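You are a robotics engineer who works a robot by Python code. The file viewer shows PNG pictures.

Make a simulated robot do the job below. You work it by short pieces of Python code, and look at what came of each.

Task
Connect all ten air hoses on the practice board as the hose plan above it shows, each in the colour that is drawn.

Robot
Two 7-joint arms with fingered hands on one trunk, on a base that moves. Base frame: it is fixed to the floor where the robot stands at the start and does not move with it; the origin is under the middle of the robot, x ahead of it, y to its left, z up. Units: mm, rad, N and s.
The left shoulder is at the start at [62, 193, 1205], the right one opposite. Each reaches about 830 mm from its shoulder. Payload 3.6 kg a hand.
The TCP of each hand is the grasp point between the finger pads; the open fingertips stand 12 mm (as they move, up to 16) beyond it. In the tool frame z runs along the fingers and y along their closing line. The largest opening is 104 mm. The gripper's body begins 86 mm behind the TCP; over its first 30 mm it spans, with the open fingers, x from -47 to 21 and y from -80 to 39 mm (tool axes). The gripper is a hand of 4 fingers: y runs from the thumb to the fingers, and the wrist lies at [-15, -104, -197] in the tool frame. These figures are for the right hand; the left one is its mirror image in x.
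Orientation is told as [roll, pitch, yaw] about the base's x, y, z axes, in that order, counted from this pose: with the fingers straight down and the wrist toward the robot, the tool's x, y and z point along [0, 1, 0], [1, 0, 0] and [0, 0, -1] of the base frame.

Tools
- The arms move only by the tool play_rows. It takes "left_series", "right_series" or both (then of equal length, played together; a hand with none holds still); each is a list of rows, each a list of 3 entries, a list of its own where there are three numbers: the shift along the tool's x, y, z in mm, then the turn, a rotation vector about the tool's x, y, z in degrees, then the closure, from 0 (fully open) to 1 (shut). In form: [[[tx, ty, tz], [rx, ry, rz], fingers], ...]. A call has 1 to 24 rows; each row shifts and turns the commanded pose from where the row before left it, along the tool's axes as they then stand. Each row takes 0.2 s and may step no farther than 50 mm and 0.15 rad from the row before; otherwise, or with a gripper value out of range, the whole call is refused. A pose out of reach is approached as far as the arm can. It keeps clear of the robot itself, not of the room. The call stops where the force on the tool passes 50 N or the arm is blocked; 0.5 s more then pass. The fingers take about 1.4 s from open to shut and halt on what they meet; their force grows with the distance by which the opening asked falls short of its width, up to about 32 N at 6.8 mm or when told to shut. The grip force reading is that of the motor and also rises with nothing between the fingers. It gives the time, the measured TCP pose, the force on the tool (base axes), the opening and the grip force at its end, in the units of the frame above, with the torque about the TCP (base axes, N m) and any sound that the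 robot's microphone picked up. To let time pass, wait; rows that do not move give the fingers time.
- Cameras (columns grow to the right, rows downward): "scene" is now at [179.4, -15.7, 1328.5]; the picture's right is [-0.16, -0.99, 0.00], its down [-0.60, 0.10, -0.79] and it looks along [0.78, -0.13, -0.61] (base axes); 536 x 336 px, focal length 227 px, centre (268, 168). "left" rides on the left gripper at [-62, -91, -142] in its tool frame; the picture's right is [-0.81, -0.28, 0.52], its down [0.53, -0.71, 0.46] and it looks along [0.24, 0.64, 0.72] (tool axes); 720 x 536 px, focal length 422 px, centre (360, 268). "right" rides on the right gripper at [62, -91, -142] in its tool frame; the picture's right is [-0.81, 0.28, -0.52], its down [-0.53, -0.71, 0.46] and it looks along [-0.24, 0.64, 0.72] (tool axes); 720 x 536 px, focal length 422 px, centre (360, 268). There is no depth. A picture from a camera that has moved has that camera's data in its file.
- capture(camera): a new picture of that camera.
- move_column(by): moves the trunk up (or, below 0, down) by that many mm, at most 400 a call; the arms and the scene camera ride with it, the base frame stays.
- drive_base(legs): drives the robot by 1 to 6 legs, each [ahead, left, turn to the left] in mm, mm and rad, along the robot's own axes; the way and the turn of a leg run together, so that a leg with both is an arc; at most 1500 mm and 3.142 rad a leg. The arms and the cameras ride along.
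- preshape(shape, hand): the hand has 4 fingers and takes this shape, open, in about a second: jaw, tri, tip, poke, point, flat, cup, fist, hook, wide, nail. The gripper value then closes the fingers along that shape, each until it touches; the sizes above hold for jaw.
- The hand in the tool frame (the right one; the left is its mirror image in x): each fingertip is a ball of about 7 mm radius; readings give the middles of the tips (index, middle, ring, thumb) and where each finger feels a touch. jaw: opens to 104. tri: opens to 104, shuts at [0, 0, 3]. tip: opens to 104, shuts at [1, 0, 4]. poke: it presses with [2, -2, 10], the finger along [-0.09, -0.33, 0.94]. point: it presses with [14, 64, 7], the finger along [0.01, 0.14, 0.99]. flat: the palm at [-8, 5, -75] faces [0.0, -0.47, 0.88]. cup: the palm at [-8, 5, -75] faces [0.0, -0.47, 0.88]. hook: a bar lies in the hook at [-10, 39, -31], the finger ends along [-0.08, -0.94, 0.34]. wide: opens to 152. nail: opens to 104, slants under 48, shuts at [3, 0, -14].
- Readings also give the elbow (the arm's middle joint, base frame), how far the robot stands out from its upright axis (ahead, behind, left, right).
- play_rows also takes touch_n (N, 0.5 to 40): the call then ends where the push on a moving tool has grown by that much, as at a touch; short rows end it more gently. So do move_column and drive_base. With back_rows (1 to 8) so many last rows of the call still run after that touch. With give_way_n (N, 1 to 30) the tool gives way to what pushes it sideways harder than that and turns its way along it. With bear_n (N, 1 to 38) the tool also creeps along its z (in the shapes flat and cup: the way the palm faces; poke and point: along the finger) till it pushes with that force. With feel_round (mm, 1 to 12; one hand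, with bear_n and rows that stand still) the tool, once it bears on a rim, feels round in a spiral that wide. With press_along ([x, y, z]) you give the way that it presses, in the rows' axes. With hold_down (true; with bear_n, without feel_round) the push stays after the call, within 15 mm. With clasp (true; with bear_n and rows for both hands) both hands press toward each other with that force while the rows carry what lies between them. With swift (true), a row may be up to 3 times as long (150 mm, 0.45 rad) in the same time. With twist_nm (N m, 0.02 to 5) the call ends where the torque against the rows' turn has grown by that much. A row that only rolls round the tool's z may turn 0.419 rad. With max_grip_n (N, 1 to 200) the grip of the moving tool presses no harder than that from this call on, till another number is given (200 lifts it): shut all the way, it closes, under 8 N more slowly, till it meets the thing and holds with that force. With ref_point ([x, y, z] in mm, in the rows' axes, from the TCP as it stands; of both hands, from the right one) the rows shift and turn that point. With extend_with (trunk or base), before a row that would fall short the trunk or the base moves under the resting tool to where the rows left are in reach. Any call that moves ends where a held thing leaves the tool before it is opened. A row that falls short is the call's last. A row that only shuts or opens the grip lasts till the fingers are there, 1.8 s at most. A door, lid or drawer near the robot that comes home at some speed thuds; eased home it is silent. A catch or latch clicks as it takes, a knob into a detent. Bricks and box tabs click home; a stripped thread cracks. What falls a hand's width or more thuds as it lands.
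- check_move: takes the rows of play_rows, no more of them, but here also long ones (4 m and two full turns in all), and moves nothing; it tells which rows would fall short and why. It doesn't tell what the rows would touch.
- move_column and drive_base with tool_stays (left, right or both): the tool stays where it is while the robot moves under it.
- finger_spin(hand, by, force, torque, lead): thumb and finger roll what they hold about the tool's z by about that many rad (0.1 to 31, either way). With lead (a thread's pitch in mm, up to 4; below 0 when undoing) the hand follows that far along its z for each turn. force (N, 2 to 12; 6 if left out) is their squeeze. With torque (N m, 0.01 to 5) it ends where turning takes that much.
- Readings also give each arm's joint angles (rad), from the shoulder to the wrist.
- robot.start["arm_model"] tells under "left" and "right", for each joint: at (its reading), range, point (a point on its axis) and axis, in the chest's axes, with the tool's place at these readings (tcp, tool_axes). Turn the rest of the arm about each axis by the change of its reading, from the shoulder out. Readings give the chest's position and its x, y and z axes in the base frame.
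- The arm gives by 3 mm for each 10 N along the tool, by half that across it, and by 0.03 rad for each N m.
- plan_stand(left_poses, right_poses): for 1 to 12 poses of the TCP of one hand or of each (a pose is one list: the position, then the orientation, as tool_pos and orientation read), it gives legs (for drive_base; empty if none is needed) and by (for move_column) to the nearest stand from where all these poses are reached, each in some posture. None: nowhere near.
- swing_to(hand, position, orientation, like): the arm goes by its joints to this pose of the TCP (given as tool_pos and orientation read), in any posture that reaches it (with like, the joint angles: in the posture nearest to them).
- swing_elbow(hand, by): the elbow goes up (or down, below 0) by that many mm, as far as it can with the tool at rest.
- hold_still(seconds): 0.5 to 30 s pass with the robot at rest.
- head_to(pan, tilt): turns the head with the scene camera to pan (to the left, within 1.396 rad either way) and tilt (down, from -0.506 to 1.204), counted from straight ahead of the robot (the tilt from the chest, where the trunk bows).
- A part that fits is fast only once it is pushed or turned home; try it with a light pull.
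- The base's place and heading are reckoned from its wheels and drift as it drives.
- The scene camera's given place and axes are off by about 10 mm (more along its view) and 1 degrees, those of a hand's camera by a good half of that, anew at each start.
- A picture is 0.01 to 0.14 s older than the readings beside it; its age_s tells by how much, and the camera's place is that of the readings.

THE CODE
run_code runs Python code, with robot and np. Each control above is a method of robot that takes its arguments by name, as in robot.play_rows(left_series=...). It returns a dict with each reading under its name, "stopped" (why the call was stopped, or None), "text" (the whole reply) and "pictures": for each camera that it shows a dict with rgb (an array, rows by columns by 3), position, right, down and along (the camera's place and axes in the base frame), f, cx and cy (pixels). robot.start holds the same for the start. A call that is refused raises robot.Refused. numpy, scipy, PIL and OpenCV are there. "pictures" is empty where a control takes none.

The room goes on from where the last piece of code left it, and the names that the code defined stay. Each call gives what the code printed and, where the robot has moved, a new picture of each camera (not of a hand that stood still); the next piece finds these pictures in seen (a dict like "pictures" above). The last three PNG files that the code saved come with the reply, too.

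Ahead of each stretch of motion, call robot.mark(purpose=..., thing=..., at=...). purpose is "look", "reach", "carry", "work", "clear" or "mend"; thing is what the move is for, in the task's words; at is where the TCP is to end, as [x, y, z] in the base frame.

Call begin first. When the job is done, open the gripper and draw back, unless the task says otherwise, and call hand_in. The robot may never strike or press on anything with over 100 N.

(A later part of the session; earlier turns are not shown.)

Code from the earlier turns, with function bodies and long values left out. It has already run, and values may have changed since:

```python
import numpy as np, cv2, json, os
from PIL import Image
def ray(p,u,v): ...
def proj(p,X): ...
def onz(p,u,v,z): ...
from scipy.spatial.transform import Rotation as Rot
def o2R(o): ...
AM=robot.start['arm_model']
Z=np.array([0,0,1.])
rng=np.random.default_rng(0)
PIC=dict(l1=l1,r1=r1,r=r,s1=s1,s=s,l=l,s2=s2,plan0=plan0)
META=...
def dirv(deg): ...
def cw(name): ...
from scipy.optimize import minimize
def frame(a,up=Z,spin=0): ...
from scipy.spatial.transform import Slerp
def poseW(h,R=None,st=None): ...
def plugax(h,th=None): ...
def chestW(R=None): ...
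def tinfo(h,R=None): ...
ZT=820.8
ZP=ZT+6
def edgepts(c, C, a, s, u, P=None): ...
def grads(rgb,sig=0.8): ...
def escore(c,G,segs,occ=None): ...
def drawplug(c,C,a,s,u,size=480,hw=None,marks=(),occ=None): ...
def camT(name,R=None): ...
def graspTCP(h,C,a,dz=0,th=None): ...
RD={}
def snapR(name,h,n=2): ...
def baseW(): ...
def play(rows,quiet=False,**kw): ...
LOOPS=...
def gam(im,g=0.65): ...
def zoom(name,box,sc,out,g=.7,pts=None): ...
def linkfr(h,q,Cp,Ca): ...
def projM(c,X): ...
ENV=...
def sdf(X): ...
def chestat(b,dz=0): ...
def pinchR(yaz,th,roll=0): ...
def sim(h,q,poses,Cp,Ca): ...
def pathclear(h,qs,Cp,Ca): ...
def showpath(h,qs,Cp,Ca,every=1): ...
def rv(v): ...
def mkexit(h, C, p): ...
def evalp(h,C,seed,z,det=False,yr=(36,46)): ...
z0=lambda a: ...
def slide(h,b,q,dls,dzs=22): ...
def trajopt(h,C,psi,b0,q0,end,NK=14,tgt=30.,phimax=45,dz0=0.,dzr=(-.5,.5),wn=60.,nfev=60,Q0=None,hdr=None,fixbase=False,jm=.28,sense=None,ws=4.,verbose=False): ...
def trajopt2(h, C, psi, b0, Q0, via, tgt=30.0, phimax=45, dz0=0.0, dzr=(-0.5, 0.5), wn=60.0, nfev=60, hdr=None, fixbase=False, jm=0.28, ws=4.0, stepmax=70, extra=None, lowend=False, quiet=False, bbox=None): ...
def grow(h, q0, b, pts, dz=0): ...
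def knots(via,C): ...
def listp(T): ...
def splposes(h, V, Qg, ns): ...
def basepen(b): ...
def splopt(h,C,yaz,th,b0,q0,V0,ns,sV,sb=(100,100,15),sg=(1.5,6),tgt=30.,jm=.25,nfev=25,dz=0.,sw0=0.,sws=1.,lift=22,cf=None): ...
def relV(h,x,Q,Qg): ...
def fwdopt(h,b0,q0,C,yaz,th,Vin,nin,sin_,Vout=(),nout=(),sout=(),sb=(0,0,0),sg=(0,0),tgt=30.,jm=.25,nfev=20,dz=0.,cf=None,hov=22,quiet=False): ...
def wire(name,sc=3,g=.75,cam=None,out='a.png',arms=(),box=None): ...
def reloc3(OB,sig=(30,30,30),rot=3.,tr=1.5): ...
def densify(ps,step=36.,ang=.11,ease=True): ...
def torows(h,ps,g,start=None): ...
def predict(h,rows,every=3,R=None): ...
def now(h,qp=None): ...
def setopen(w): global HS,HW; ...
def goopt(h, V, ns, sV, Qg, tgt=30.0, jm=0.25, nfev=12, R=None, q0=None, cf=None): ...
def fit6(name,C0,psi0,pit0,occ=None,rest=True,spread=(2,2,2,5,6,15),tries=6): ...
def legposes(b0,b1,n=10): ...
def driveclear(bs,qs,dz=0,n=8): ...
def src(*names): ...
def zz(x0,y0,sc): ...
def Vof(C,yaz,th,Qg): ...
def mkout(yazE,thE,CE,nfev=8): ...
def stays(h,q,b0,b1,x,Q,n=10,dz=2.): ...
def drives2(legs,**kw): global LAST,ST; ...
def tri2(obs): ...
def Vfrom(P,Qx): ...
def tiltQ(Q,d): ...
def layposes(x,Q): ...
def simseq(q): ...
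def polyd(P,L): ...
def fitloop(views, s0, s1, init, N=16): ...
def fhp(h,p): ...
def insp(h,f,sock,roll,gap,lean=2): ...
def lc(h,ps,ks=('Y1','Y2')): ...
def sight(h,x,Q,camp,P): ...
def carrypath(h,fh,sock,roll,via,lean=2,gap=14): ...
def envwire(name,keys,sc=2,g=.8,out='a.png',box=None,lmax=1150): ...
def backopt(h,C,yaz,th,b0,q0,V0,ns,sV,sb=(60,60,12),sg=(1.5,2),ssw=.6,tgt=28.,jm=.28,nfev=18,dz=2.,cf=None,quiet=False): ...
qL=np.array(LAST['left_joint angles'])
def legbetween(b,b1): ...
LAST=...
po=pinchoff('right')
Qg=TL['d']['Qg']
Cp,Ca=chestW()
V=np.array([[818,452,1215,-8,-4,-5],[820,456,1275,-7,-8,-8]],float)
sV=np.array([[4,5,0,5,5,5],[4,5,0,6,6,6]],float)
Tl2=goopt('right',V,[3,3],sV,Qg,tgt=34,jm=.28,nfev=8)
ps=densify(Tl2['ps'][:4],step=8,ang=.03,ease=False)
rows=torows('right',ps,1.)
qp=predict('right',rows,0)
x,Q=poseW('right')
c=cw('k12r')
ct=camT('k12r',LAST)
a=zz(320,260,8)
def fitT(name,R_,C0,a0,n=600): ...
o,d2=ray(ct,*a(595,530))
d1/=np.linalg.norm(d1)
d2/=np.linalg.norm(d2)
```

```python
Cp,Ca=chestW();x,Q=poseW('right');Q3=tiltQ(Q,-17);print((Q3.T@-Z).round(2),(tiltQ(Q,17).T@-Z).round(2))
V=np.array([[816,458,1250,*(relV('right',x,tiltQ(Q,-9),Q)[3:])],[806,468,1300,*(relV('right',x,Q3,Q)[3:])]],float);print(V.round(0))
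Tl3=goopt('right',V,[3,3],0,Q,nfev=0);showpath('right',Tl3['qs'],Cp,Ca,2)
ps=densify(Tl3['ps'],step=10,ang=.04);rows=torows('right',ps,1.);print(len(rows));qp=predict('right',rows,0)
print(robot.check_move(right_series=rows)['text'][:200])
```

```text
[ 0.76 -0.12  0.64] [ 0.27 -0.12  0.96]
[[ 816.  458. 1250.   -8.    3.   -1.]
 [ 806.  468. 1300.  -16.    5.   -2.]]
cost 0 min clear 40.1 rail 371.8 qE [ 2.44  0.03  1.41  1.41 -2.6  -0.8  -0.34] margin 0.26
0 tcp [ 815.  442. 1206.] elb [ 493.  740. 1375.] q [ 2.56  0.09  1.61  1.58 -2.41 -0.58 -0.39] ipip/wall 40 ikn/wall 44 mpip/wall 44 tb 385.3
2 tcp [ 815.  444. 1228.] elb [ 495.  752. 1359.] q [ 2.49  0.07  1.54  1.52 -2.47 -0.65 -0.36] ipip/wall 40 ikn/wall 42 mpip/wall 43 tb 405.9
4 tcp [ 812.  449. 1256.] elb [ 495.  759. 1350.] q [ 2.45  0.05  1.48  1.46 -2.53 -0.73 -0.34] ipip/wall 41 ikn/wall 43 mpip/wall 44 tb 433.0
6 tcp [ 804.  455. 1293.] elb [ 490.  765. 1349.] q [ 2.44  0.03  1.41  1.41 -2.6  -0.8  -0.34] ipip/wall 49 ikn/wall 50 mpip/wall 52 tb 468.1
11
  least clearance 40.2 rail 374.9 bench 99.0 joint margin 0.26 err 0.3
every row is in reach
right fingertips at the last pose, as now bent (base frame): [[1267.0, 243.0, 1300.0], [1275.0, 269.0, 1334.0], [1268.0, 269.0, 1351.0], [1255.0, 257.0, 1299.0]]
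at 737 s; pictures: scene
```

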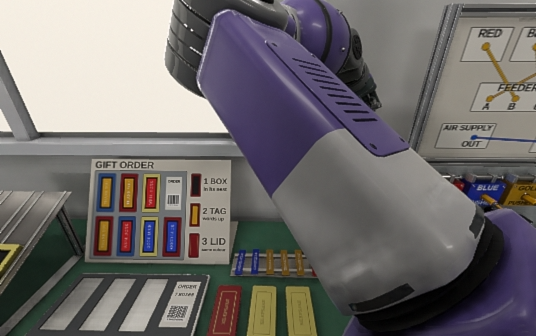

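```python
R=play({'right':rows},max_grip_n=6);tinfo('right');now('right',qp[-1]);snapR('k13r','right');snapR('k13s','scene');zoom('k13r',(320,260,460,400),6,'a.png',g=.5)
```

```text
right t 739.9 tcp [ 803.6  453.2 1291.9] yaw/pitch [ 43.6 -76. ] F [ 0.1  0.3 -1. ] w 3.7 gf 4.8 stop None
    right_touch: [[0.7, 2.6, -14.0], [-2.6, 2.7, -31.1], -, [0.0, -4.9, -16.4]]
    right joints allow a turn about the tool's z of: [1.745, -1.396]
    stops so far: 1, the hardest at 57 N
  tips W [ 814.3  463.9 1299. ] [ 797.   469.4 1298.1] tool [4.0, 7.6, -14.4] [2.9, -10.6, -14.9] M [-0.01  0.01  0.02]
0 tcp [ 803.  454. 1293.] elb [ 504.  769. 1318.] q [ 2.34  0.07  1.25  1.41 -2.35 -0.88 -0.5 ] ipip/wall 49 ikn/wall 50 mpip/wall 52 tb 468.2
  joints - predicted [-0.11  0.04 -0.15 -0.    0.25 -0.08 -0.15] elbow off 31.6
at 741 s; pictures: scene, right, a.png
```

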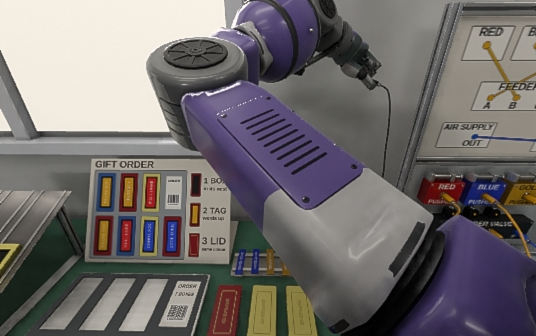

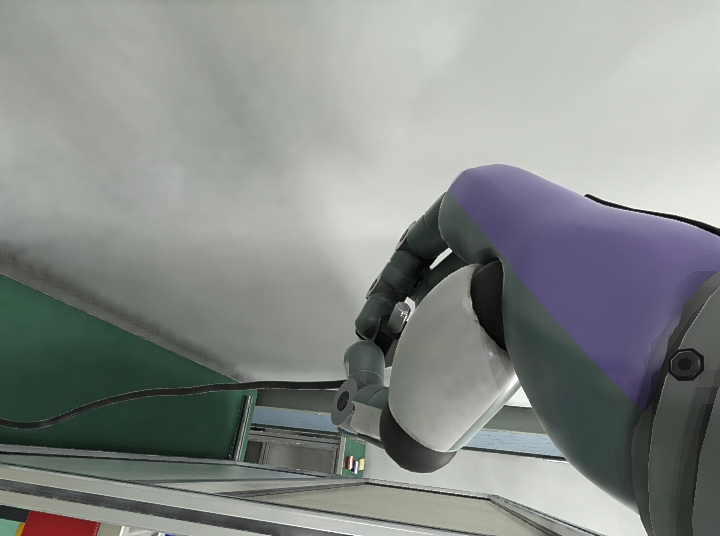

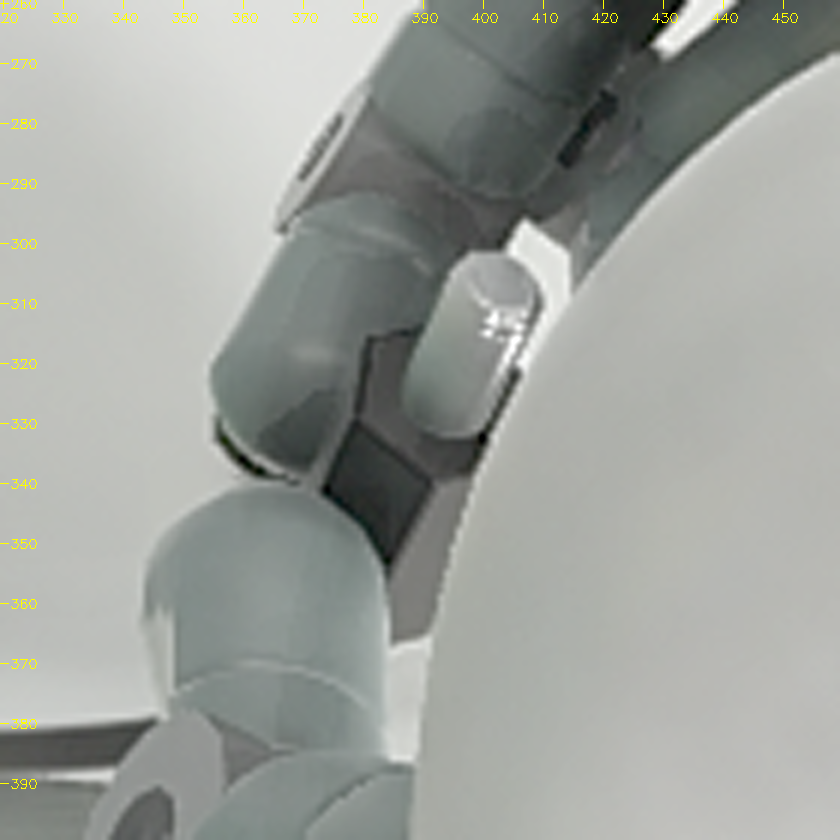

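```python
cs=cw('k13s');cr=cw('k13r')
RP=np.array([[345,383],[270,384],[200,388],[150,392],[100,402],[70,415],[40,424],[20,424],[0,421]],float)
for uv in [(389,100),(389,120),(388,140),(386,160),(385,174)]:
    o,d=ray(cs,*uv);best=None
    for t in np.arange(450,950,1.):
        X=o+d/np.linalg.norm(d)*t;p=proj(cr,X);e=np.abs(np.interp(p[0],RP[::-1,0],RP[::-1,1])-p[1])
        if best is None or e<best[0]: best=(e,X,p)
    print(uv,best[0].round(1),best[1].round(0),best[2].round(0))
def topview(name,out='a.png',n0=300,n1=700,l0=-520,l1=470,sc=1.5,z=ZT,g=.8):
    c=cw(name);L,N=np.meshgrid(np.arange(l1,l0,-1/sc),np.arange(n1,n0,-1/sc));X=np.stack([N,L,np.full_like(N,z)],-1).reshape(-1,3);uv,zz_=projM(c,X)
    im=cv2.remap(gam(c['rgb'],g),uv[:,0].reshape(L.shape).astype('f4'),uv[:,1].reshape(L.shape).astype('f4'),cv2.INTER_CUBIC)
    for l in range(int(np.ceil(l0/100))*100,l1,100): cv2.putText(im,str(l),(int((l1-l)*sc)-12,im.shape[0]-4),0,.45,(255,255,0),1);cv2.line(im,(int((l1-l)*sc),im.shape[0]-25),(int((l1-l)*sc),im.shape[0]-17),(255,255,0),1)
    for n in range(int(np.ceil(n0/100))*100,n1,100): cv2.putText(im,str(n),(2,int((n1-n)*sc)+4),0,.45,(255,255,0),1)
    Image.fromarray(im).save(out)
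topview('g3s');Image.fromarray(cv2.resize(gam(PIC['g3s']['rgb'],.8),None,fx=3,fy=3,interpolation=cv2.INTER_CUBIC)).save('b.png');topview('g2s','c.png')
```

```text
(389, 100) 0.5 [ 794.  424. 1269.] [320. 383.]
(389, 120) 0.0 [ 791.  415. 1223.] [242. 386.]
(388, 140) 0.4 [ 786.  409. 1175.] [167. 390.]
(386, 160) 0.5 [ 771.  410. 1128.] [ 87. 408.]
(385, 174) 0.5 [ 760.  411. 1095.] [ 31. 424.]
at 741 s; pictures: a.png, b.png, c.png
```

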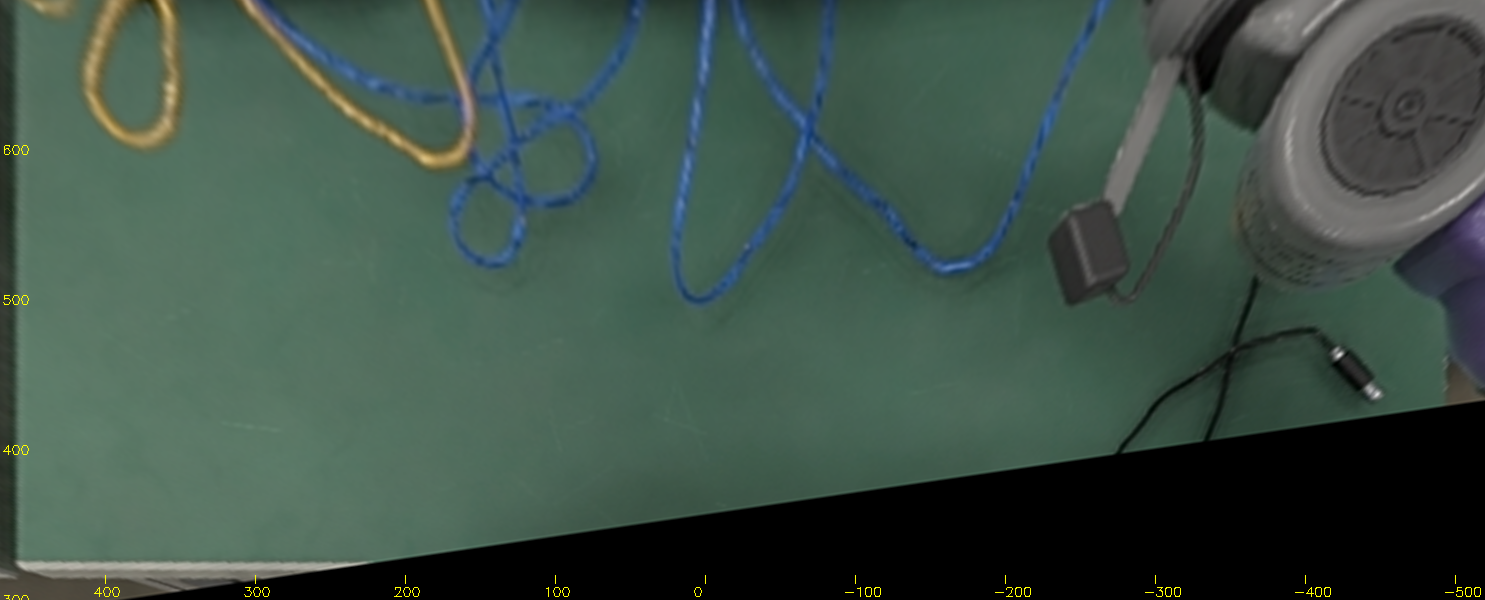

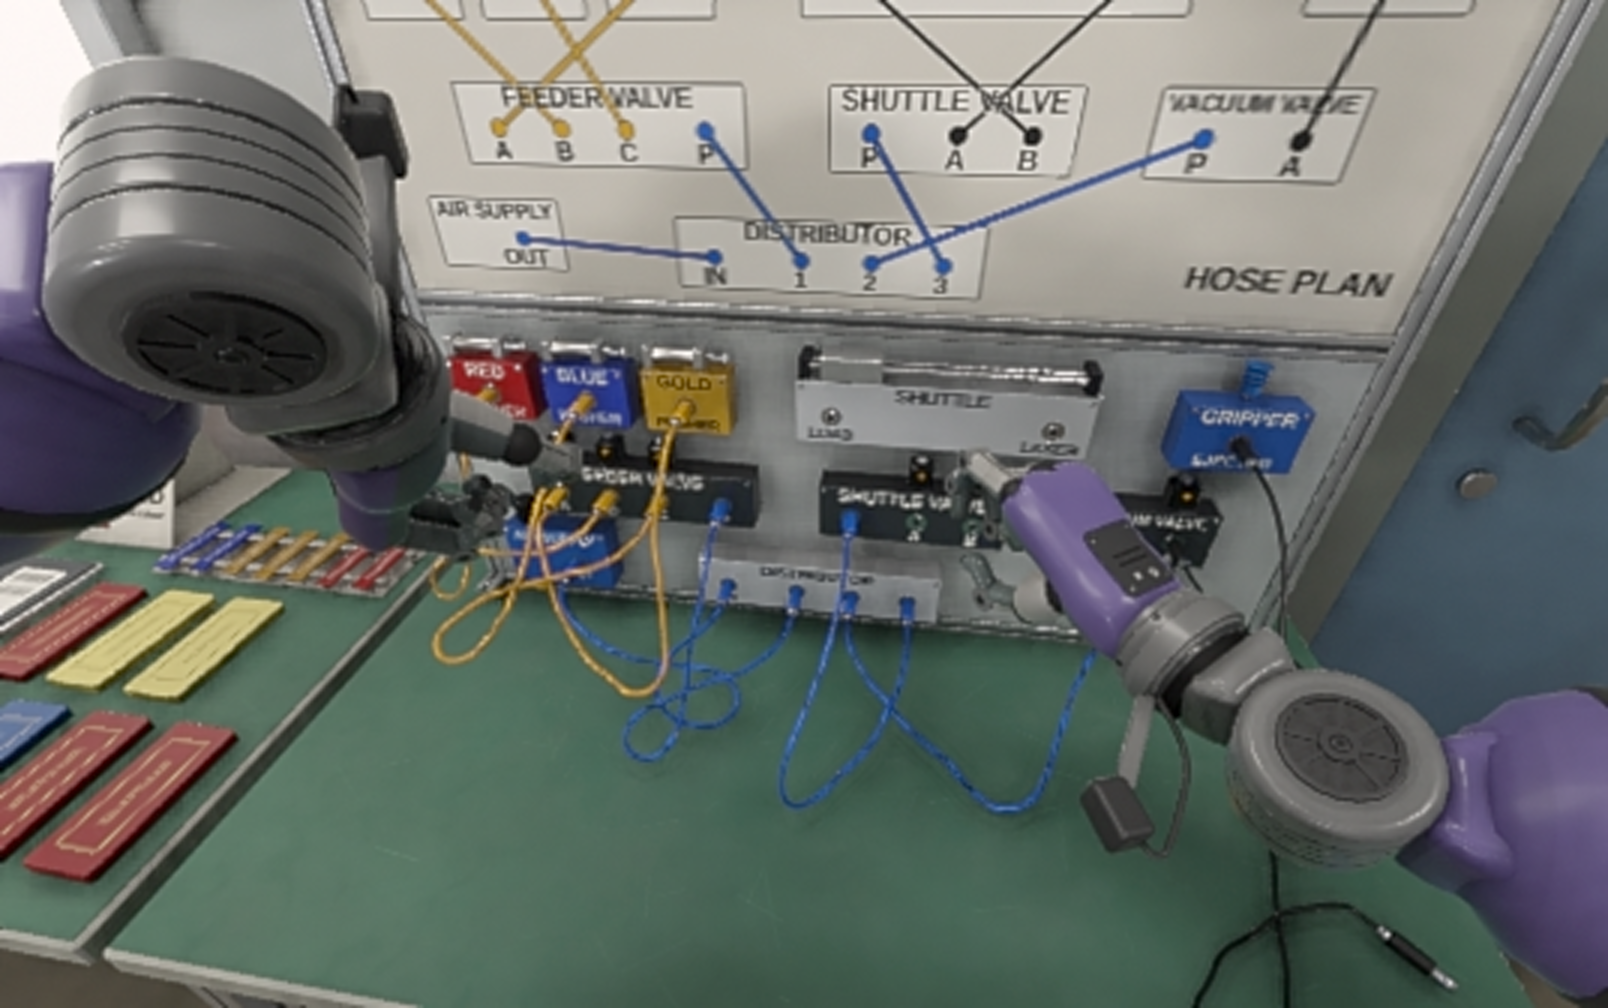

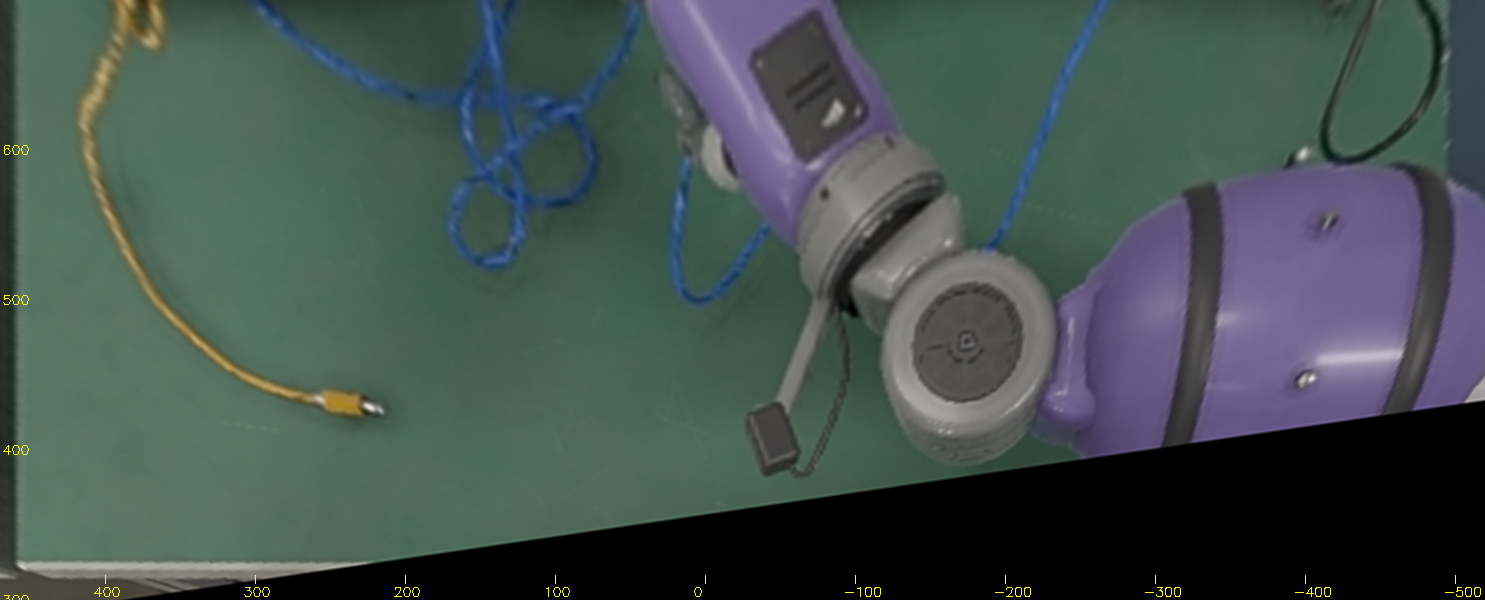

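```python
for k in ENV: print(k,np.array(ENV[k]).round(0).tolist())
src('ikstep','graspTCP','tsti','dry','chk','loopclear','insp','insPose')
print({k:(np.array(v).min(0).round(0).tolist(),np.array(v).max(0).round(0).tolist()) for k,v in LOOPS.items()} if isinstance(LOOPS,dict) else type(LOOPS))
```

```text
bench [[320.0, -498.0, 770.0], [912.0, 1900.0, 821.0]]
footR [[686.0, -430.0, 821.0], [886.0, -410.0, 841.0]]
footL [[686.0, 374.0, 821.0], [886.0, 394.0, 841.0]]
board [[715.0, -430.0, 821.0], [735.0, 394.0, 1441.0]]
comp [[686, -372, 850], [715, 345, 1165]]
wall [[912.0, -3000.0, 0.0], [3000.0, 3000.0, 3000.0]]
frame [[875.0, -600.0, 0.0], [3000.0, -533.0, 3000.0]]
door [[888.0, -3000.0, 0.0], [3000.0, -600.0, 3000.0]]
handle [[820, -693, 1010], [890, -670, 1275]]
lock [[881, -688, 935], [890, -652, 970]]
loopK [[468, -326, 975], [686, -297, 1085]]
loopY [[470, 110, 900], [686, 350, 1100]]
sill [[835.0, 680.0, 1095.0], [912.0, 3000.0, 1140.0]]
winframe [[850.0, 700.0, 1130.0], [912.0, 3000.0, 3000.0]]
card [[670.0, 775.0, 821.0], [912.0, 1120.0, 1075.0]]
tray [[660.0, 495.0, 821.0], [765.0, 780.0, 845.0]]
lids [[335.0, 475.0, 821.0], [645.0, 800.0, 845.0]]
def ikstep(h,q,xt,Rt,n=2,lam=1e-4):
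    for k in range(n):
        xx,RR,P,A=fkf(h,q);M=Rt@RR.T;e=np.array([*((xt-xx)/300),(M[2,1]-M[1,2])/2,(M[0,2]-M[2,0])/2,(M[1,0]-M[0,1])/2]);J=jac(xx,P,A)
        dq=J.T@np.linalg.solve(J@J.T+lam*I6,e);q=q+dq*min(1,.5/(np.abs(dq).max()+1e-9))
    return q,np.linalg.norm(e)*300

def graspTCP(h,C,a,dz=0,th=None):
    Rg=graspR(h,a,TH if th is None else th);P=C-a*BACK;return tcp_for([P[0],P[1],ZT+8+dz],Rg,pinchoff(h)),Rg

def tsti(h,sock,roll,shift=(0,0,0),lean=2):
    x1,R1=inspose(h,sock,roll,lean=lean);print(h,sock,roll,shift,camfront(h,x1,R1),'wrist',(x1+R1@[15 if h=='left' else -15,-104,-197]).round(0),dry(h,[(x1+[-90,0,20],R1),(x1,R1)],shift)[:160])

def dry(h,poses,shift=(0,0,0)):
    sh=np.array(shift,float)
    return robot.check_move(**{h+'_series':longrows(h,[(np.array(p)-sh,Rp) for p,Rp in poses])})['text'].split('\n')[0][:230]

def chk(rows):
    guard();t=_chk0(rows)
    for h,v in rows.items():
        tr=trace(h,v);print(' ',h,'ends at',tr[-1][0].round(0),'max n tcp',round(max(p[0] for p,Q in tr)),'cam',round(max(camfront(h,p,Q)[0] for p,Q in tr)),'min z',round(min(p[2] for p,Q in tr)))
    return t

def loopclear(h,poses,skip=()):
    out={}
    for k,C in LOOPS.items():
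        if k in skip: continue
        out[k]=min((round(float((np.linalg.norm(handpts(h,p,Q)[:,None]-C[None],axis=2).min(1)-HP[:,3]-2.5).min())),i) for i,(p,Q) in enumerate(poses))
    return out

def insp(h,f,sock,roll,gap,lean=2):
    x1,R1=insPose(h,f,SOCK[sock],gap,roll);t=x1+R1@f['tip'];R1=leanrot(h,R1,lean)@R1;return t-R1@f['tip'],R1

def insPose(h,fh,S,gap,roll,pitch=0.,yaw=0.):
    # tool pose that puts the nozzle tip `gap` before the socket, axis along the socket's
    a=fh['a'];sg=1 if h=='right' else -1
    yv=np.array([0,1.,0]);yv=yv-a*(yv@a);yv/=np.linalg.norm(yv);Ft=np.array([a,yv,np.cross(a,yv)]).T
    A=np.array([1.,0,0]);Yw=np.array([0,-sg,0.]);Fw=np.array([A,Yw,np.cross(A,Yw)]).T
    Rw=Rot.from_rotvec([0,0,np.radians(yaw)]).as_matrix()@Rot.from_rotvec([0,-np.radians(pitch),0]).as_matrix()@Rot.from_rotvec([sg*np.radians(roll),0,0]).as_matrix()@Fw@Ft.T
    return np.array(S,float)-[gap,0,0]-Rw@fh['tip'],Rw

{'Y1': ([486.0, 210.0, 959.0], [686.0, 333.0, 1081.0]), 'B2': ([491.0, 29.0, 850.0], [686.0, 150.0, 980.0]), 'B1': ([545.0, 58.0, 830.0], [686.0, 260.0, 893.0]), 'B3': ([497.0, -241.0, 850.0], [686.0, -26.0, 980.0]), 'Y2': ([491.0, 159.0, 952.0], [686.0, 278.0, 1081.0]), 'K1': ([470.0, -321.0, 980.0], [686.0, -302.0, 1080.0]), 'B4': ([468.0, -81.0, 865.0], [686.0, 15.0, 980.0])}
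at 741 s; pictures: none, as the robot has not moved
```

```python
Cp,Ca=chestW();qR=np.array(LAST['right_joint angles']);x,Q=poseW('right');rgq=np.array(AM['right']['range'])
pC=np.array([785,520,1338.]);psC=densify([(x,Q),(pC-Q@po,Q)],step=14);qsC,er=sim('right',qR,psC,Cp,Ca);showpath('right',qsC,Cp,Ca,99);qC=qsC[-1]
def laypath(x0,Q0,yaz,th,dl=0,dn=0):
    Qe=pinchR(yaz,th);sl=Slerp([0,1],Rot.from_matrix([Q0,Qe]));p0=x0+Q0@po
    W=[([458,95,1285],.25),([455,20,1195],.5),([445,-70,1090],.75),([418,-85,1025],.9),([400,-45,945],1),([392,15,880],1),([390,45,850],1)]
    return [(x0,Q0)]+[(np.array(p,float)+[dn,dl,0]-sl(f).as_matrix()@po,sl(f).as_matrix()) for p,f in W]
out=[]
for hd in (10,20,30,40,52):
    Cp0,Ca0=chestat((0,0,hd),2);x0,Q0,_,_=linkfr('right',qC,Cp0,Ca0);p0=x0+Q0@po
    for sn,sl_ in [(440,130),(440,60),(440,0),(420,-60)]:
        b=np.array([sn-p0[0],sl_-p0[1],hd]);Cb,Ab=chestat(b,2);x1,Q1,_,_=linkfr('right',qC,Cb,Ab);y0=np.degrees(np.arctan2(Q1[1,1],Q1[0,1]))
        for yaz in (-15,-30,-45,-60):
            ps=densify(laypath(x1,Q1,yaz,46),step=30);qs,er=sim('right',qC,ps,Cb,Ab);D,tb=pathclear('right',qs,Cb,Ab);mg=np.minimum(qs-rgq[:,0],rgq[:,1]-qs)
            out.append((round(float(min(mg.min(),qs[:,3].min()-.3)),2),int(mg.min(0).argmin()+1),round(float(D.min())),round(er,1),b.round(0).tolist(),round(y0),yaz,qs[-1].round(2).tolist(),round(basepen(b).max())))
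for o in sorted(out,key=lambda o:-min(o[0],.45)-min(o[2],45)/100+o[3]/20)[:22]: print(o)
```

```text
0 tcp [ 801.  459. 1296.] elb [ 502.  771. 1319.] q [ 2.34  0.06  1.25  1.41 -2.36 -0.89 -0.49] ipip/wall 51 ikn/wall 52 mpip/wall 54 tb 471.1
5 tcp [ 783.  507. 1331.] elb [ 480.  788. 1326.] q [ 2.35 -0.03  1.18  1.36 -2.41 -1.03 -0.45] ipip/wall 70 ikn/wall 71 mpip/wall 73 tb 506.2
(0.39, 2, 37, np.float64(2.9), [-246.0, 253.0, 52.0], -19, -30, [1.62, 0.05, 1.9, 1.56, -2.04, -0.51, 0.02], 0)
(0.31, 2, 37, np.float64(2.3), [-246.0, 183.0, 52.0], -19, -30, [1.58, -0.1, 1.77, 1.52, -2.08, -0.7, 0.18], 0)
(0.29, 2, 36, np.float64(3.4), [-205.0, 323.0, 40.0], -31, -30, [1.66, -0.11, 1.91, 1.66, -1.92, -0.39, -0.16], 0)
(0.39, 2, 36, np.float64(5.5), [-205.0, 393.0, 40.0], -31, -30, [1.74, 0.11, 2.04, 1.62, -1.79, -0.21, -0.45], 0)
(0.22, 2, 37, np.float64(2.4), [-246.0, 123.0, 52.0], -19, -30, [1.55, -0.18, 1.67, 1.44, -2.12, -0.86, 0.31], 0)
(0.4, 2, 11, np.float64(2.0), [-246.0, 253.0, 52.0], -19, -45, [1.56, 0.14, 1.81, 1.35, -2.17, -0.85, 0.33], 0)
(0.24, 2, 37, np.float64(4.1), [-266.0, 63.0, 52.0], -19, -30, [1.53, -0.16, 1.56, 1.2, -2.17, -1.06, 0.46], 0)
(0.4, 2, 9, np.float64(1.9), [-205.0, 393.0, 40.0], -31, -45, [1.59, 0.12, 1.86, 1.43, -2.1, -0.61, 0.12], 0)
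(0.13, 2, 50, np.float64(3.8), [-246.0, 123.0, 52.0], -19, -15, [1.6, -0.27, 1.78, 1.63, -1.99, -0.52, 0.0], 0)
(0.12, 2, 49, np.float64(3.7), [-266.0, 63.0, 52.0], -19, -15, [1.54, -0.28, 1.63, 1.43, -2.09, -0.74, 0.2], 0)
(0.38, 2, 11, np.float64(2.1), [-246.0, 183.0, 52.0], -19, -45, [1.55, 0.02, 1.71, 1.3, -2.17, -1.01, 0.43], 0)
(0.14, 2, 35, np.float64(2.4), [-205.0, 263.0, 40.0], -31, -30, [1.6, -0.26, 1.79, 1.65, -2.0, -0.55, 0.03], 0)
(0.39, 2, 7, np.float64(1.9), [-150.0, 501.0, 30.0], -41, -45, [1.65, 0.14, 1.94, 1.48, -2.02, -0.39, -0.11], 0)
(0.35, 2, 9, np.float64(1.8), [-205.0, 323.0, 40.0], -31, -45, [1.57, -0.05, 1.76, 1.47, -2.1, -0.75, 0.22], 0)
(0.35, 2, 11, np.float64(2.9), [-246.0, 123.0, 52.0], -19, -45, [1.54, -0.05, 1.63, 1.21, -2.18, -1.16, 0.53], 0)
(0.39, 2, 1, np.float64(2.2), [-76.0, 598.0, 20.0], -51, -45, [1.81, 0.23, 2.13, 1.52, -1.9, -0.09, -0.51], 0)
(0.31, 2, 7, np.float64(1.9), [-150.0, 431.0, 30.0], -41, -45, [1.62, -0.07, 1.85, 1.58, -2.0, -0.51, -0.01], 0)
(0.08, 2, 35, np.float64(3.0), [-225.0, 203.0, 40.0], -31, -30, [1.54, -0.32, 1.64, 1.51, -2.08, -0.75, 0.21], 0)
(0.03, 3, 50, np.float64(4.8), [-246.0, 183.0, 52.0], -19, -15, [2.17, 0.24, 2.53, 1.7, -1.42, 0.42, -1.2], 0)
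(0.36, 2, 10, np.float64(4.5), [-266.0, 63.0, 52.0], -19, -45, [1.55, 0.01, 1.55, 0.93, -2.2, -1.36, 0.69], 0)
(0.23, 2, 10, np.float64(2.0), [-205.0, 263.0, 40.0], -31, -45, [1.54, -0.17, 1.68, 1.45, -2.12, -0.88, 0.32], 0)
(0.17, 2, 8, np.float64(1.8), [-150.0, 371.0, 30.0], -41, -45, [1.58, -0.24, 1.76, 1.62, -2.02, -0.63, 0.1], 0)
at 741 s; pictures: none, as the robot has not moved
```

```python
QW=np.array([1.71,0.96,-1.66,2.12,-0.75,-0.62,2.04])
def reachtest(h,b,poses,q0,step=40,dz=2):
    Cb,Ab=chestat(b,dz);x0,Q0,_,_=linkfr(h,q0,Cb,Ab);ps=densify([(x0,Q0)]+poses,step=step);qs,er=sim(h,q0,ps,Cb,Ab);r=np.array(AM[h]['range']);mg=np.minimum(qs-r[:,0],r[:,1]-qs)
    return qs,round(float(mg.min()),2),int(mg.min(0).argmin()+1),round(float(er),1)
print('picks done before with the right hand:')
for k in PIC:
    if k in RD and META[k][0]=='right' and k.endswith('c') and 'right_touch' in RD[k]:
        R_=RD[k];x_,Q_=poseW('right',R_,META[k][1]);xx,yy,aa=R_['robot x, y, heading'];d=Rot.from_rotvec([0,0,-aa]).apply(np.array(R_['right_tool_pos'])-[xx,yy,0]);av=Rot.from_rotvec([0,0,-aa]).apply(o2R(R_['right_orientation'])@plugax('right'))
        print(k,d.round(0),round(np.degrees(np.arctan2(av[1],av[0]))),np.round(R_['right_joint angles'],2))
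for b in [(40,-110,0),(0,-110,0)]:
  for C_,psi in [((390,45),60),((390,-20),60),((435,60),90),((435,0),90),((435,0),130),((390,-20),30)]:
    xg,Rg=graspTCP('right',np.array([*C_,ZP]),dirv(psi),1);qs,m,j,er=reachtest('right',b,[(xg+[0,0,80],Rg),(xg,Rg)],QW);print(b,C_,psi,m,j,er,qs[-1].round(2))
```

```text
picks done before with the right hand:
y1c [ 427. -108.  814.] 82 [ 0.27  0.3  -0.18  2.17  0.34 -1.15  0.64]
y2c [ 373. -174.  814.] 113 [ 0.65  1.23 -0.82  2.05  1.28 -0.49  0.3 ]
b5c [406. -41. 814.] 80 [ 0.68  0.72 -0.96  2.21  0.06 -1.12  1.53]
k10c [ 253. -692.  819.] 22 [ 2.2   0.65  2.48  1.52 -2.48  0.26 -0.3 ]
(40, -110, 0) (390, 45) 60 -0.05 6 17.7 [ 1.04  0.02 -1.6   1.86 -0.19 -1.81  2.25]
(40, -110, 0) (390, -20) 60 -0.06 6 14.6 [ 1.05  0.23 -1.61  2.06 -0.18 -1.81  2.27]
(40, -110, 0) (435, 60) 90 0.18 4 17.7 [ 1.37  0.19 -1.72  1.84  0.14 -1.24  2.05]
(40, -110, 0) (435, 0) 90 0.12 4 14.3 [ 1.41  0.38 -1.76  1.99  0.12 -1.2   2.07]
(40, -110, 0) (435, 0) 130 0.19 4 8.0 [ 1.83  0.36 -2.12  1.79  0.53 -0.34  1.63]
(40, -110, 0) (390, -20) 30 -0.36 6 12.7 [ 0.81 -0.03 -1.41  1.82 -0.45 -2.1   2.37]
(0, -110, 0) (390, 45) 60 0.05 6 16.5 [ 1.12  0.03 -1.57  1.78 -0.1  -1.73  2.25]
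(0, -110, 0) (390, -20) 60 0.06 6 13.6 [ 1.14  0.24 -1.59  1.98 -0.09 -1.72  2.27]
(0, -110, 0) (435, 60) 90 0.25 4 16.1 [ 1.44  0.18 -1.71  1.73  0.22 -1.13  2.02]
(0, -110, 0) (435, 0) 90 0.2 4 12.9 [ 1.47  0.37 -1.75  1.88  0.2  -1.09  2.05]
(0, -110, 0) (435, 0) 130 0.27 4 6.9 [ 1.92  0.28 -2.22  1.64  0.63 -0.19  1.62]
(0, -110, 0) (390, -20) 30 -0.28 6 12.0 [ 0.9  -0.03 -1.38  1.74 -0.35 -2.05  2.39]
at 741 s; pictures: none, as the robot has not moved
```

```python
out=[]
for hd in (52,58,64,70,76):
    Cp0,Ca0=chestat((0,0,hd),2);x0,Q0,_,_=linkfr('right',qC,Cp0,Ca0);p0=x0+Q0@po
    for sn,sl_ in [(440,130),(440,80),(440,30),(400,80)]:
        b=np.array([sn-p0[0],sl_-p0[1],hd]);Cb,Ab=chestat(b,2);x1,Q1,_,_=linkfr('right',qC,Cb,Ab);y0=np.degrees(np.arctan2(Q1[1,1],Q1[0,1]))
        for yaz in (-8,-15):
            ps=densify(laypath(x1,Q1,yaz,46,-35,5),step=25,ang=.08);qs,er=sim('right',qC,ps,Cb,Ab);D,tb=pathclear('right',qs,Cb,Ab);mg=np.minimum(qs-rgq[:,0],rgq[:,1]-qs)
            out.append((round(float(min(mg.min(),qs[:,3].min()-.3)),2),int(mg.min(0).argmin()+1),round(float(D.min())),round(er,1),b.round(0).tolist(),round(y0),yaz,qs[-1].round(2).tolist(),round(basepen(b).max())))
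for o in sorted(out,key=lambda o:-min(o[0],.45)-min(o[2],45)/100+o[3]/20)[:14]: print(o)
for b in [(0,-20,0),(20,-30,0)]:
  for C_,psi in [((395,10),80),((395,10),70),((440,30),90),((564,-378),-20)]:
    xg,Rg=graspTCP('right',np.array([*C_,ZP]),dirv(psi),1);qs,m,j,er=reachtest('right',b,[(xg+[0,0,80],Rg),(xg,Rg)],QW,step=20);print(b,C_,psi,m,j,er,qs[-1].round(2))
  for s,roll in [('sA',35),('sB',35),('LASER',35),('LOAD',35)]:
    x1,R1=insp('right',fhp('right',10),s,roll,-12);qs,m,j,er=reachtest('right',b,[(x1+[-60,0,0],R1),(x1,R1)],QW,step=20);print(b,s,m,j,er,qs[-1].round(2))
```

```text
(0.41, 2, 60, np.float64(2.0), [-277.0, -86.0, 76.0], 5, -15, [1.56, 0.09, 1.78, 1.34, -2.16, -0.82, 0.3], 0)
(0.41, 2, 60, np.float64(2.1), [-291.0, -15.0, 70.0], -1, -15, [1.58, 0.08, 1.8, 1.39, -2.12, -0.69, 0.19], 0)
(0.41, 2, 60, np.float64(2.4), [-297.0, 58.0, 64.0], -7, -15, [1.6, 0.07, 1.84, 1.44, -2.06, -0.57, 0.06], 0)
(0.41, 2, 60, np.float64(2.6), [-277.0, -86.0, 76.0], 5, -8, [1.58, 0.05, 1.81, 1.44, -2.1, -0.66, 0.16], 0)
(0.35, 2, 60, np.float64(1.8), [-237.0, -136.0, 76.0], 5, -15, [1.56, -0.05, 1.71, 1.37, -2.16, -0.93, 0.37], 0)
(0.41, 2, 60, np.float64(3.0), [-295.0, 131.0, 58.0], -13, -15, [1.63, 0.07, 1.89, 1.49, -1.98, -0.43, -0.11], 0)
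(0.37, 2, 60, np.float64(2.4), [-237.0, -86.0, 76.0], 5, -15, [1.58, -0.03, 1.8, 1.52, -2.12, -0.77, 0.26], 0)
(0.41, 2, 60, np.float64(3.2), [-291.0, -15.0, 70.0], -1, -8, [1.6, 0.04, 1.85, 1.49, -2.03, -0.54, 0.01], 0)
(0.36, 2, 60, np.float64(2.7), [-251.0, -15.0, 70.0], -1, -15, [1.6, -0.04, 1.84, 1.57, -2.07, -0.63, 0.13], 0)
(0.39, 2, 60, np.float64(3.6), [-237.0, -36.0, 76.0], 5, -15, [1.61, 0.02, 1.9, 1.63, -2.06, -0.61, 0.12], 0)
(0.31, 2, 60, np.float64(2.0), [-251.0, -65.0, 70.0], -1, -15, [1.57, -0.09, 1.74, 1.46, -2.12, -0.79, 0.26], 0)
(0.3, 2, 60, np.float64(2.2), [-237.0, -136.0, 76.0], 5, -8, [1.57, -0.1, 1.74, 1.47, -2.12, -0.78, 0.26], 0)
(0.36, 2, 60, np.float64(3.6), [-257.0, 58.0, 64.0], -7, -15, [1.62, -0.04, 1.88, 1.63, -1.98, -0.5, -0.03], 0)
(0.29, 2, 60, np.float64(2.3), [-257.0, 8.0, 64.0], -7, -15, [1.59, -0.12, 1.79, 1.54, -2.07, -0.65, 0.13], 0)
(0, -20, 0) (395, 10) 80 0.05 4 6.9 [ 1.35  0.59 -1.74  2.15  0.03 -1.28  2.17]
(0, -20, 0) (395, 10) 70 0.05 4 8.0 [ 1.25  0.52 -1.67  2.15 -0.02 -1.48  2.23]
(0, -20, 0) (440, 30) 90 0.19 4 6.4 [ 1.51  0.55 -1.79  1.98  0.19 -1.    2.05]
(0, -20, 0) (564, -378) -20 0.11 6 1.4 [ 1.33  0.72 -1.26  1.44  0.41 -1.74  2.79]
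(0, -20, 0) sA 0.21 6 2.9 [ 1.65  0.23 -0.98  1.12  0.79 -1.67  2.45]
(0, -20, 0) sB 0.3 6 2.3 [ 1.69  0.37 -1.08  1.18  0.93 -1.61  2.44]
(0, -20, 0) LASER 0.23 4 2.4 [ 1.94  0.5  -1.2   1.19  1.17 -1.68  2.39]
(0, -20, 0) LOAD -0.02 6 5.0 [ 1.84 -0.05 -0.84  0.89  0.69 -1.83  2.43]
(20, -30, 0) (395, 10) 80 0.01 4 7.6 [ 1.31  0.55 -1.74  2.18 -0.01 -1.35  2.17]
(20, -30, 0) (395, 10) 70 0.02 4 8.7 [ 1.21  0.49 -1.67  2.17 -0.06 -1.54  2.23]
(20, -30, 0) (440, 30) 90 0.15 4 7.2 [ 1.47  0.53 -1.78  2.02  0.15 -1.07  2.06]
(20, -30, 0) (564, -378) -20 0.05 6 1.3 [ 1.29  0.75 -1.24  1.54  0.4  -1.79  2.83]
(20, -30, 0) sA 0.15 6 3.0 [ 1.6   0.24 -0.95  1.24  0.76 -1.73  2.51]
(20, -30, 0) sB 0.24 6 2.4 [ 1.64  0.39 -1.05  1.31  0.9  -1.67  2.5 ]
(20, -30, 0) LASER 0.21 6 2.5 [ 1.91  0.53 -1.16  1.31  1.16 -1.73  2.46]
(20, -30, 0) LOAD -0.08 6 5.2 [ 1.78 -0.04 -0.81  1.03  0.66 -1.9   2.49]
at 741 s; pictures: none, as the robot has not moved
```

```python
def laypath(x0,Q0,yaz,th,dl=0,dn=0):
    Qe=pinchR(yaz,th);sl=Slerp([0,1],Rot.from_matrix([Q0,Qe]));p0=x0+Q0@po
    W=[([430,160,1262],.2),([436,30,1120],.55),([428,-85,1000],.85),([400,-105,940],1),([386,-62,885],1),([383,-15,850],1)]
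    return [(x0,Q0)]+[(np.array(p,float)+[dn,dl,0]-sl(f).as_matrix()@po,sl(f).as_matrix()) for p,f in W]
out=[]
for hd in (52.5,58,64,70):
    Cp0,Ca0=chestat((0,0,hd),2);x0,Q0,_,_=linkfr('right',qC,Cp0,Ca0);p0=x0+Q0@po
    for sn,sl_ in [(425,175),(425,140),(425,100),(425,60)]:
        b=np.array([sn-p0[0],sl_-p0[1],hd]);Cb,Ab=chestat(b,2);x1,Q1,_,_=linkfr('right',qC,Cb,Ab);y0=np.degrees(np.arctan2(Q1[1,1],Q1[0,1]))
        for yaz in (-10,-16):
            ps=densify(laypath(x1,Q1,yaz,46),step=25,ang=.08);qs,er=sim('right',qC,ps,Cb,Ab);D,tb=pathclear('right',qs,Cb,Ab);mg=np.minimum(qs-rgq[:,0],rgq[:,1]-qs)
            out.append((round(float(min(mg.min(),qs[:,3].min()-.3)),2),int(mg.min(0).argmin()+1),round(float(D.min())),round(er,1),b.round(0).tolist(),sl_,round(y0),yaz,qs[-1].round(2).tolist()))
for o in sorted(out,key=lambda o:-min(o[0],.45)-min(o[2],45)/100+o[3]/20)[:14]: print(o)
```

```text
(0.36, 2, 60, np.float64(2.5), [-266.0, -35.0, 70.0], 60, -1, -16, [1.57, -0.03, 1.81, 1.56, -2.03, -0.67, 0.12])
(0.36, 2, 60, np.float64(3.6), [-266.0, 5.0, 70.0], 100, -1, -16, [1.6, 0.03, 1.9, 1.63, -1.98, -0.54, 0.01])
(0.32, 2, 60, np.float64(3.4), [-272.0, 38.0, 64.0], 60, -7, -16, [1.6, -0.03, 1.86, 1.61, -1.96, -0.53, -0.02])
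(0.34, 2, 61, np.float64(4.5), [-266.0, -35.0, 70.0], 60, -1, -10, [1.6, -0.06, 1.86, 1.63, -1.96, -0.53, -0.02])
(0.36, 2, 60, np.float64(8.3), [-266.0, 45.0, 70.0], 140, -1, -16, [1.63, 0.11, 1.97, 1.67, -1.89, -0.42, -0.15])
(0.14, 3, 60, np.float64(4.2), [-272.0, 118.0, 64.0], 140, -7, -16, [2.13, 0.49, 2.43, 1.68, -1.46, 0.34, -1.16])
(0.32, 2, 60, np.float64(7.9), [-272.0, 78.0, 64.0], 100, -7, -16, [1.64, 0.05, 1.94, 1.65, -1.88, -0.41, -0.18])
(0.15, 3, 60, np.float64(5.7), [-266.0, 80.0, 70.0], 175, -1, -16, [2.12, 0.53, 2.41, 1.7, -1.37, 0.32, -1.19])
(0.15, 3, 60, np.float64(5.9), [-270.0, 111.0, 58.0], 60, -13, -16, [2.09, 0.29, 2.42, 1.65, -1.15, 0.31, -1.39])
(0.09, 3, 60, np.float64(4.8), [-272.0, 153.0, 64.0], 175, -7, -16, [2.23, 0.67, 2.47, 1.69, -1.76, 0.46, -1.02])
(0.02, 3, 61, np.float64(3.8), [-266.0, 80.0, 70.0], 175, -1, -10, [2.36, 0.76, 2.54, 1.77, -1.88, 0.64, -1.0])
(0.04, 1, 61, np.float64(4.3), [-262.0, 292.0, 52.0], 175, -19, -10, [2.71, 1.12, 2.52, 1.69, -2.4, 0.87, -1.21])
(0.01, 3, 61, np.float64(4.0), [-272.0, 153.0, 64.0], 175, -7, -10, [2.47, 0.9, 2.56, 1.75, -2.09, 0.75, -1.04])
(0.02, 3, 61, np.float64(4.5), [-270.0, 226.0, 58.0], 175, -13, -10, [2.59, 1.02, 2.55, 1.72, -2.26, 0.83, -1.12])
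at 741 s; pictures: none, as the robot has not moved
```

```python
x,Q=poseW('right');qR=np.array(LAST['right_joint angles']);Cp,Ca=chestW()
pC=np.array([765,595,1335.]);QC=Rot.from_rotvec([0,0,np.radians(4)]).as_matrix()@Q
psC=densify([(x,Q),(x+[-8,45,25],Q),(pC-QC@po,QC)],step=16);qsC,er=sim('right',qR,psC,Cp,Ca);showpath('right',qsC,Cp,Ca,3);qC=qsC[-1]
out=[]
for hd in (64,70,76):
    Cp0,Ca0=chestat((0,0,hd),2);x0,Q0,_,_=linkfr('right',qC,Cp0,Ca0);p0=x0+Q0@po
    for sn,sl_ in [(420,175),(420,150),(405,160)]:
        b=np.array([sn-p0[0],sl_-p0[1],hd]);Cb,Ab=chestat(b,2);x1,Q1,_,_=linkfr('right',qC,Cb,Ab);y0=np.degrees(np.arctan2(Q1[1,1],Q1[0,1]))
        for yaz in (-10,-16):
            ps=densify(laypath(x1,Q1,yaz,46),step=25,ang=.08);qs,er=sim('right',qC,ps,Cb,Ab);D,tb=pathclear('right',qs,Cb,Ab);mg=np.minimum(qs-rgq[:,0],rgq[:,1]-qs)
            out.append((round(float(min(mg.min(),qs[:,3].min()-.3)),2),int(mg.min(0).argmin()+1),round(float(D.min())),round(er,1),b.round(0).tolist(),sl_,round(y0),yaz,qs[-1].round(2).tolist()))
for o in sorted(out,key=lambda o:-min(o[0],.45)-min(o[2],45)/100+o[3]/20)[:10]: print(o)
```

```text
0 tcp [ 803.  460. 1297.] elb [ 502.  771. 1319.] q [ 2.34  0.06  1.25  1.4  -2.36 -0.9  -0.49] ipip/wall 50 ikn/wall 51 mpip/wall 53 tb 472.1
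3 tcp [ 795.  501. 1318.] elb [ 488.  784. 1320.] q [ 2.33 -0.    1.2   1.35 -2.4  -1.01 -0.44] ipip/wall 58 ikn/wall 59 mpip/wall 61 tb 492.9
6 tcp [ 781.  545. 1325.] elb [ 465.  804. 1318.] q [ 2.32 -0.1   1.19  1.37 -2.41 -1.06 -0.43] ipip/wall 73 palm2/winframe 73 palm/winframe 73 tb 500.7
9 tcp [ 764.  582. 1328.] elb [ 441.  822. 1313.] q [ 2.31 -0.2   1.18  1.4  -2.42 -1.1  -0.42] back1/winframe 57 palm/winframe 68 ikn/winframe 77 tb 503.2
(0.21, 2, 60, np.float64(3.0), [-209.0, -77.0, 76.0], 150, 9, -16, [1.59, -0.12, 1.86, 1.74, -2.01, -0.67, 0.14])
(0.22, 2, 60, np.float64(3.2), [-224.0, -67.0, 76.0], 160, 9, -16, [1.59, -0.07, 1.87, 1.7, -2.01, -0.65, 0.12])
(0.22, 2, 60, np.float64(4.5), [-244.0, -0.0, 70.0], 160, 3, -16, [1.61, -0.04, 1.91, 1.7, -1.96, -0.53, -0.01])
(0.21, 2, 60, np.float64(4.5), [-209.0, -52.0, 76.0], 175, 9, -16, [1.62, -0.09, 1.93, 1.78, -1.98, -0.58, 0.07])
(0.21, 2, 60, np.float64(4.6), [-229.0, -10.0, 70.0], 150, 3, -16, [1.62, -0.09, 1.91, 1.75, -1.96, -0.54, 0.01])
(0.07, 3, 61, np.float64(6.2), [-229.0, -10.0, 70.0], 150, 3, -10, [2.16, 0.29, 2.49, 1.81, -1.3, 0.39, -1.16])
(0.06, 3, 60, np.float64(7.7), [-229.0, 15.0, 70.0], 175, 3, -16, [2.19, 0.39, 2.51, 1.78, -1.23, 0.44, -1.24])
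(0.21, 2, 61, np.float64(11.9), [-209.0, -77.0, 76.0], 150, 9, -10, [1.65, -0.14, 1.94, 1.8, -1.98, -0.5, 0.03])
(0.01, 3, 61, np.float64(8.2), [-209.0, -52.0, 76.0], 175, 9, -10, [2.22, 0.39, 2.56, 1.85, -1.34, 0.49, -1.13])
(0.04, 3, 60, np.float64(9.8), [-242.0, 58.0, 64.0], 150, -3, -16, [2.19, 0.38, 2.52, 1.75, -1.34, 0.45, -1.21])
at 741 s; pictures: none, as the robot has not moved
```

```python
pC=np.array([787,562,1334.]);QC=Q.copy()
psC=densify([(x,Q),(x+[-4,35,22],Q),(pC-QC@po,QC)],step=15);qsC,er=sim('right',qR,psC,Cp,Ca);showpath('right',qsC,Cp,Ca,99);qC=qsC[-1]
def standfor(q,hd,n,l):
    x0,Q0,_,_=linkfr('right',q,*chestat((0,0,hd),2));p0=x0+Q0@po;return np.array([n-p0[0],l-p0[1],hd])
for hd,sn,sl_ in [(70,418,125),(73,418,140),(76,418,150)]:
    b=standfor(qC,hd,sn,sl_);Cb,Ab=chestat(b,2);x1,Q1,_,_=linkfr('right',qC,Cb,Ab)
    for yaz in (-12,-16):
        ps=densify(laypath(x1,Q1,yaz,46),step=25,ang=.08);qs,er=sim('right',qC,ps,Cb,Ab);mg=np.minimum(qs-rgq[:,0],rgq[:,1]-qs);print(b.round(0),yaz,mg.min().round(2),round(er,1),qs[-1].round(2),'q6 max',qs[:,5].max().round(2))
b0=baseW();b1=standfor(qC,54,425,510);b2=standfor(qC,73,418,140);print(b1,b2)
for A_,B_ in((b0,b1),(b1,b2)):
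    for b in legposes(np.array(A_),B_,6):
        x1,Q1,_,_=linkfr('right',qC,*chestat(b,2));p=x1+Q1@po;off=Rot.from_rotvec([0,0,np.radians(b[2]-52.5)]).apply([-28,-55,0]);print(b.round(0),'pinch',p.round(0),'hose',(p+off)[:2].round(0))
driveclear([b0,b1,b2],{'left':qL,'right':qC})
```

```text
0 tcp [ 803.  459. 1296.] elb [ 503.  770. 1319.] q [ 2.34  0.06  1.25  1.4  -2.36 -0.9  -0.49] ipip/wall 49 ikn/wall 51 mpip/wall 52 tb 471.5
8 tcp [ 785.  549. 1327.] elb [ 473.  799. 1315.] q [ 2.31 -0.07  1.17  1.3  -2.43 -1.12 -0.37] palm2/winframe 63 palm/winframe 65 flange/winframe 67 tb 502.2
[-262.  -10.   70.] -12 0.33 5.7 [ 1.62 -0.02  1.9   1.67 -1.94 -0.49 -0.06] q6 max -0.14
[-262.  -10.   70.] -16 0.34 3.2 [ 1.59 -0.01  1.86  1.62 -2.   -0.59  0.05] q6 max -0.34
[-254.  -31.   73.] -12 0.34 5.5 [ 1.62 -0.01  1.91  1.68 -1.95 -0.51 -0.03] q6 max -0.16
[-254.  -31.   73.] -16 0.34 3.2 [ 1.59  0.    1.88  1.63 -2.   -0.6   0.07] q6 max -0.35
[-244.  -56.   76.] -12 0.34 5.0 [ 1.61 -0.01  1.91  1.69 -1.97 -0.54  0.01] q6 max -0.21
[-244.  -56.   76.] -16 0.34 3.1 [ 1.59  0.01  1.88  1.65 -2.02 -0.63  0.11] q6 max -0.37
[-265.93  567.25   54.  ] [-253.92  -30.82   73.  ]
[ 96. 632.  52.] pinch [ 785.  557. 1332.] hose [757. 502.]
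[ 35. 622.  53.] pinch [ 725.  550. 1332.] hose [697. 495.]
[-25. 612.  53.] pinch [ 665.  542. 1332.] hose [637. 487.]
[-85. 601.  53.] pinch [ 605.  535. 1332.] hose [578. 479.]
[-146.  590.   54.] pinch [ 545.  527. 1332.] hose [518. 471.]
[-206.  579.   54.] pinch [ 485.  519. 1332.] hose [458. 463.]
[-266.  567.   54.] pinch [ 425.  510. 1332.] hose [398. 454.]
[-266.  567.   54.] pinch [ 425.  510. 1332.] hose [398. 454.]
[-278.  468.   57.] pinch [ 415.  449. 1332.] hose [392. 392.]
[-284.  368.   60.] pinch [ 409.  387. 1332.] hose [389. 329.]
[-285.  268.   64.] pinch [ 406.  325. 1332.] hose [389. 266.]
[-280.  168.   67.] pinch [ 407.  263. 1332.] hose [393. 203.]
[-270.   68.   70.] pinch [ 411.  202. 1332.] hose [400. 141.]
[-254.  -31.   73.] pinch [ 418.  140. 1332.] hose [411.  79.]
[-266.  567.   54.] 66 r:palm2/winframe | 99 l:itip/bench | 99 l:itip/bench | 99 l:itip/bench | 99 l:itip/bench | 99 l:itip/bench | 99 l:itip/bench | 99 l:itip/bench | 99 l:itip/bench | 
[-254.  -31.   73.] 99 l:itip/bench | 99 l:itip/bench | 99 l:itip/bench | 99 l:itip/bench | 99 l:itip/bench | 99 l:itip/bench | 99 l:itip/bench | 99 l:itip/bench | 99 l:itip/bench |
at 741 s; pictures: none, as the robot has not moved
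```

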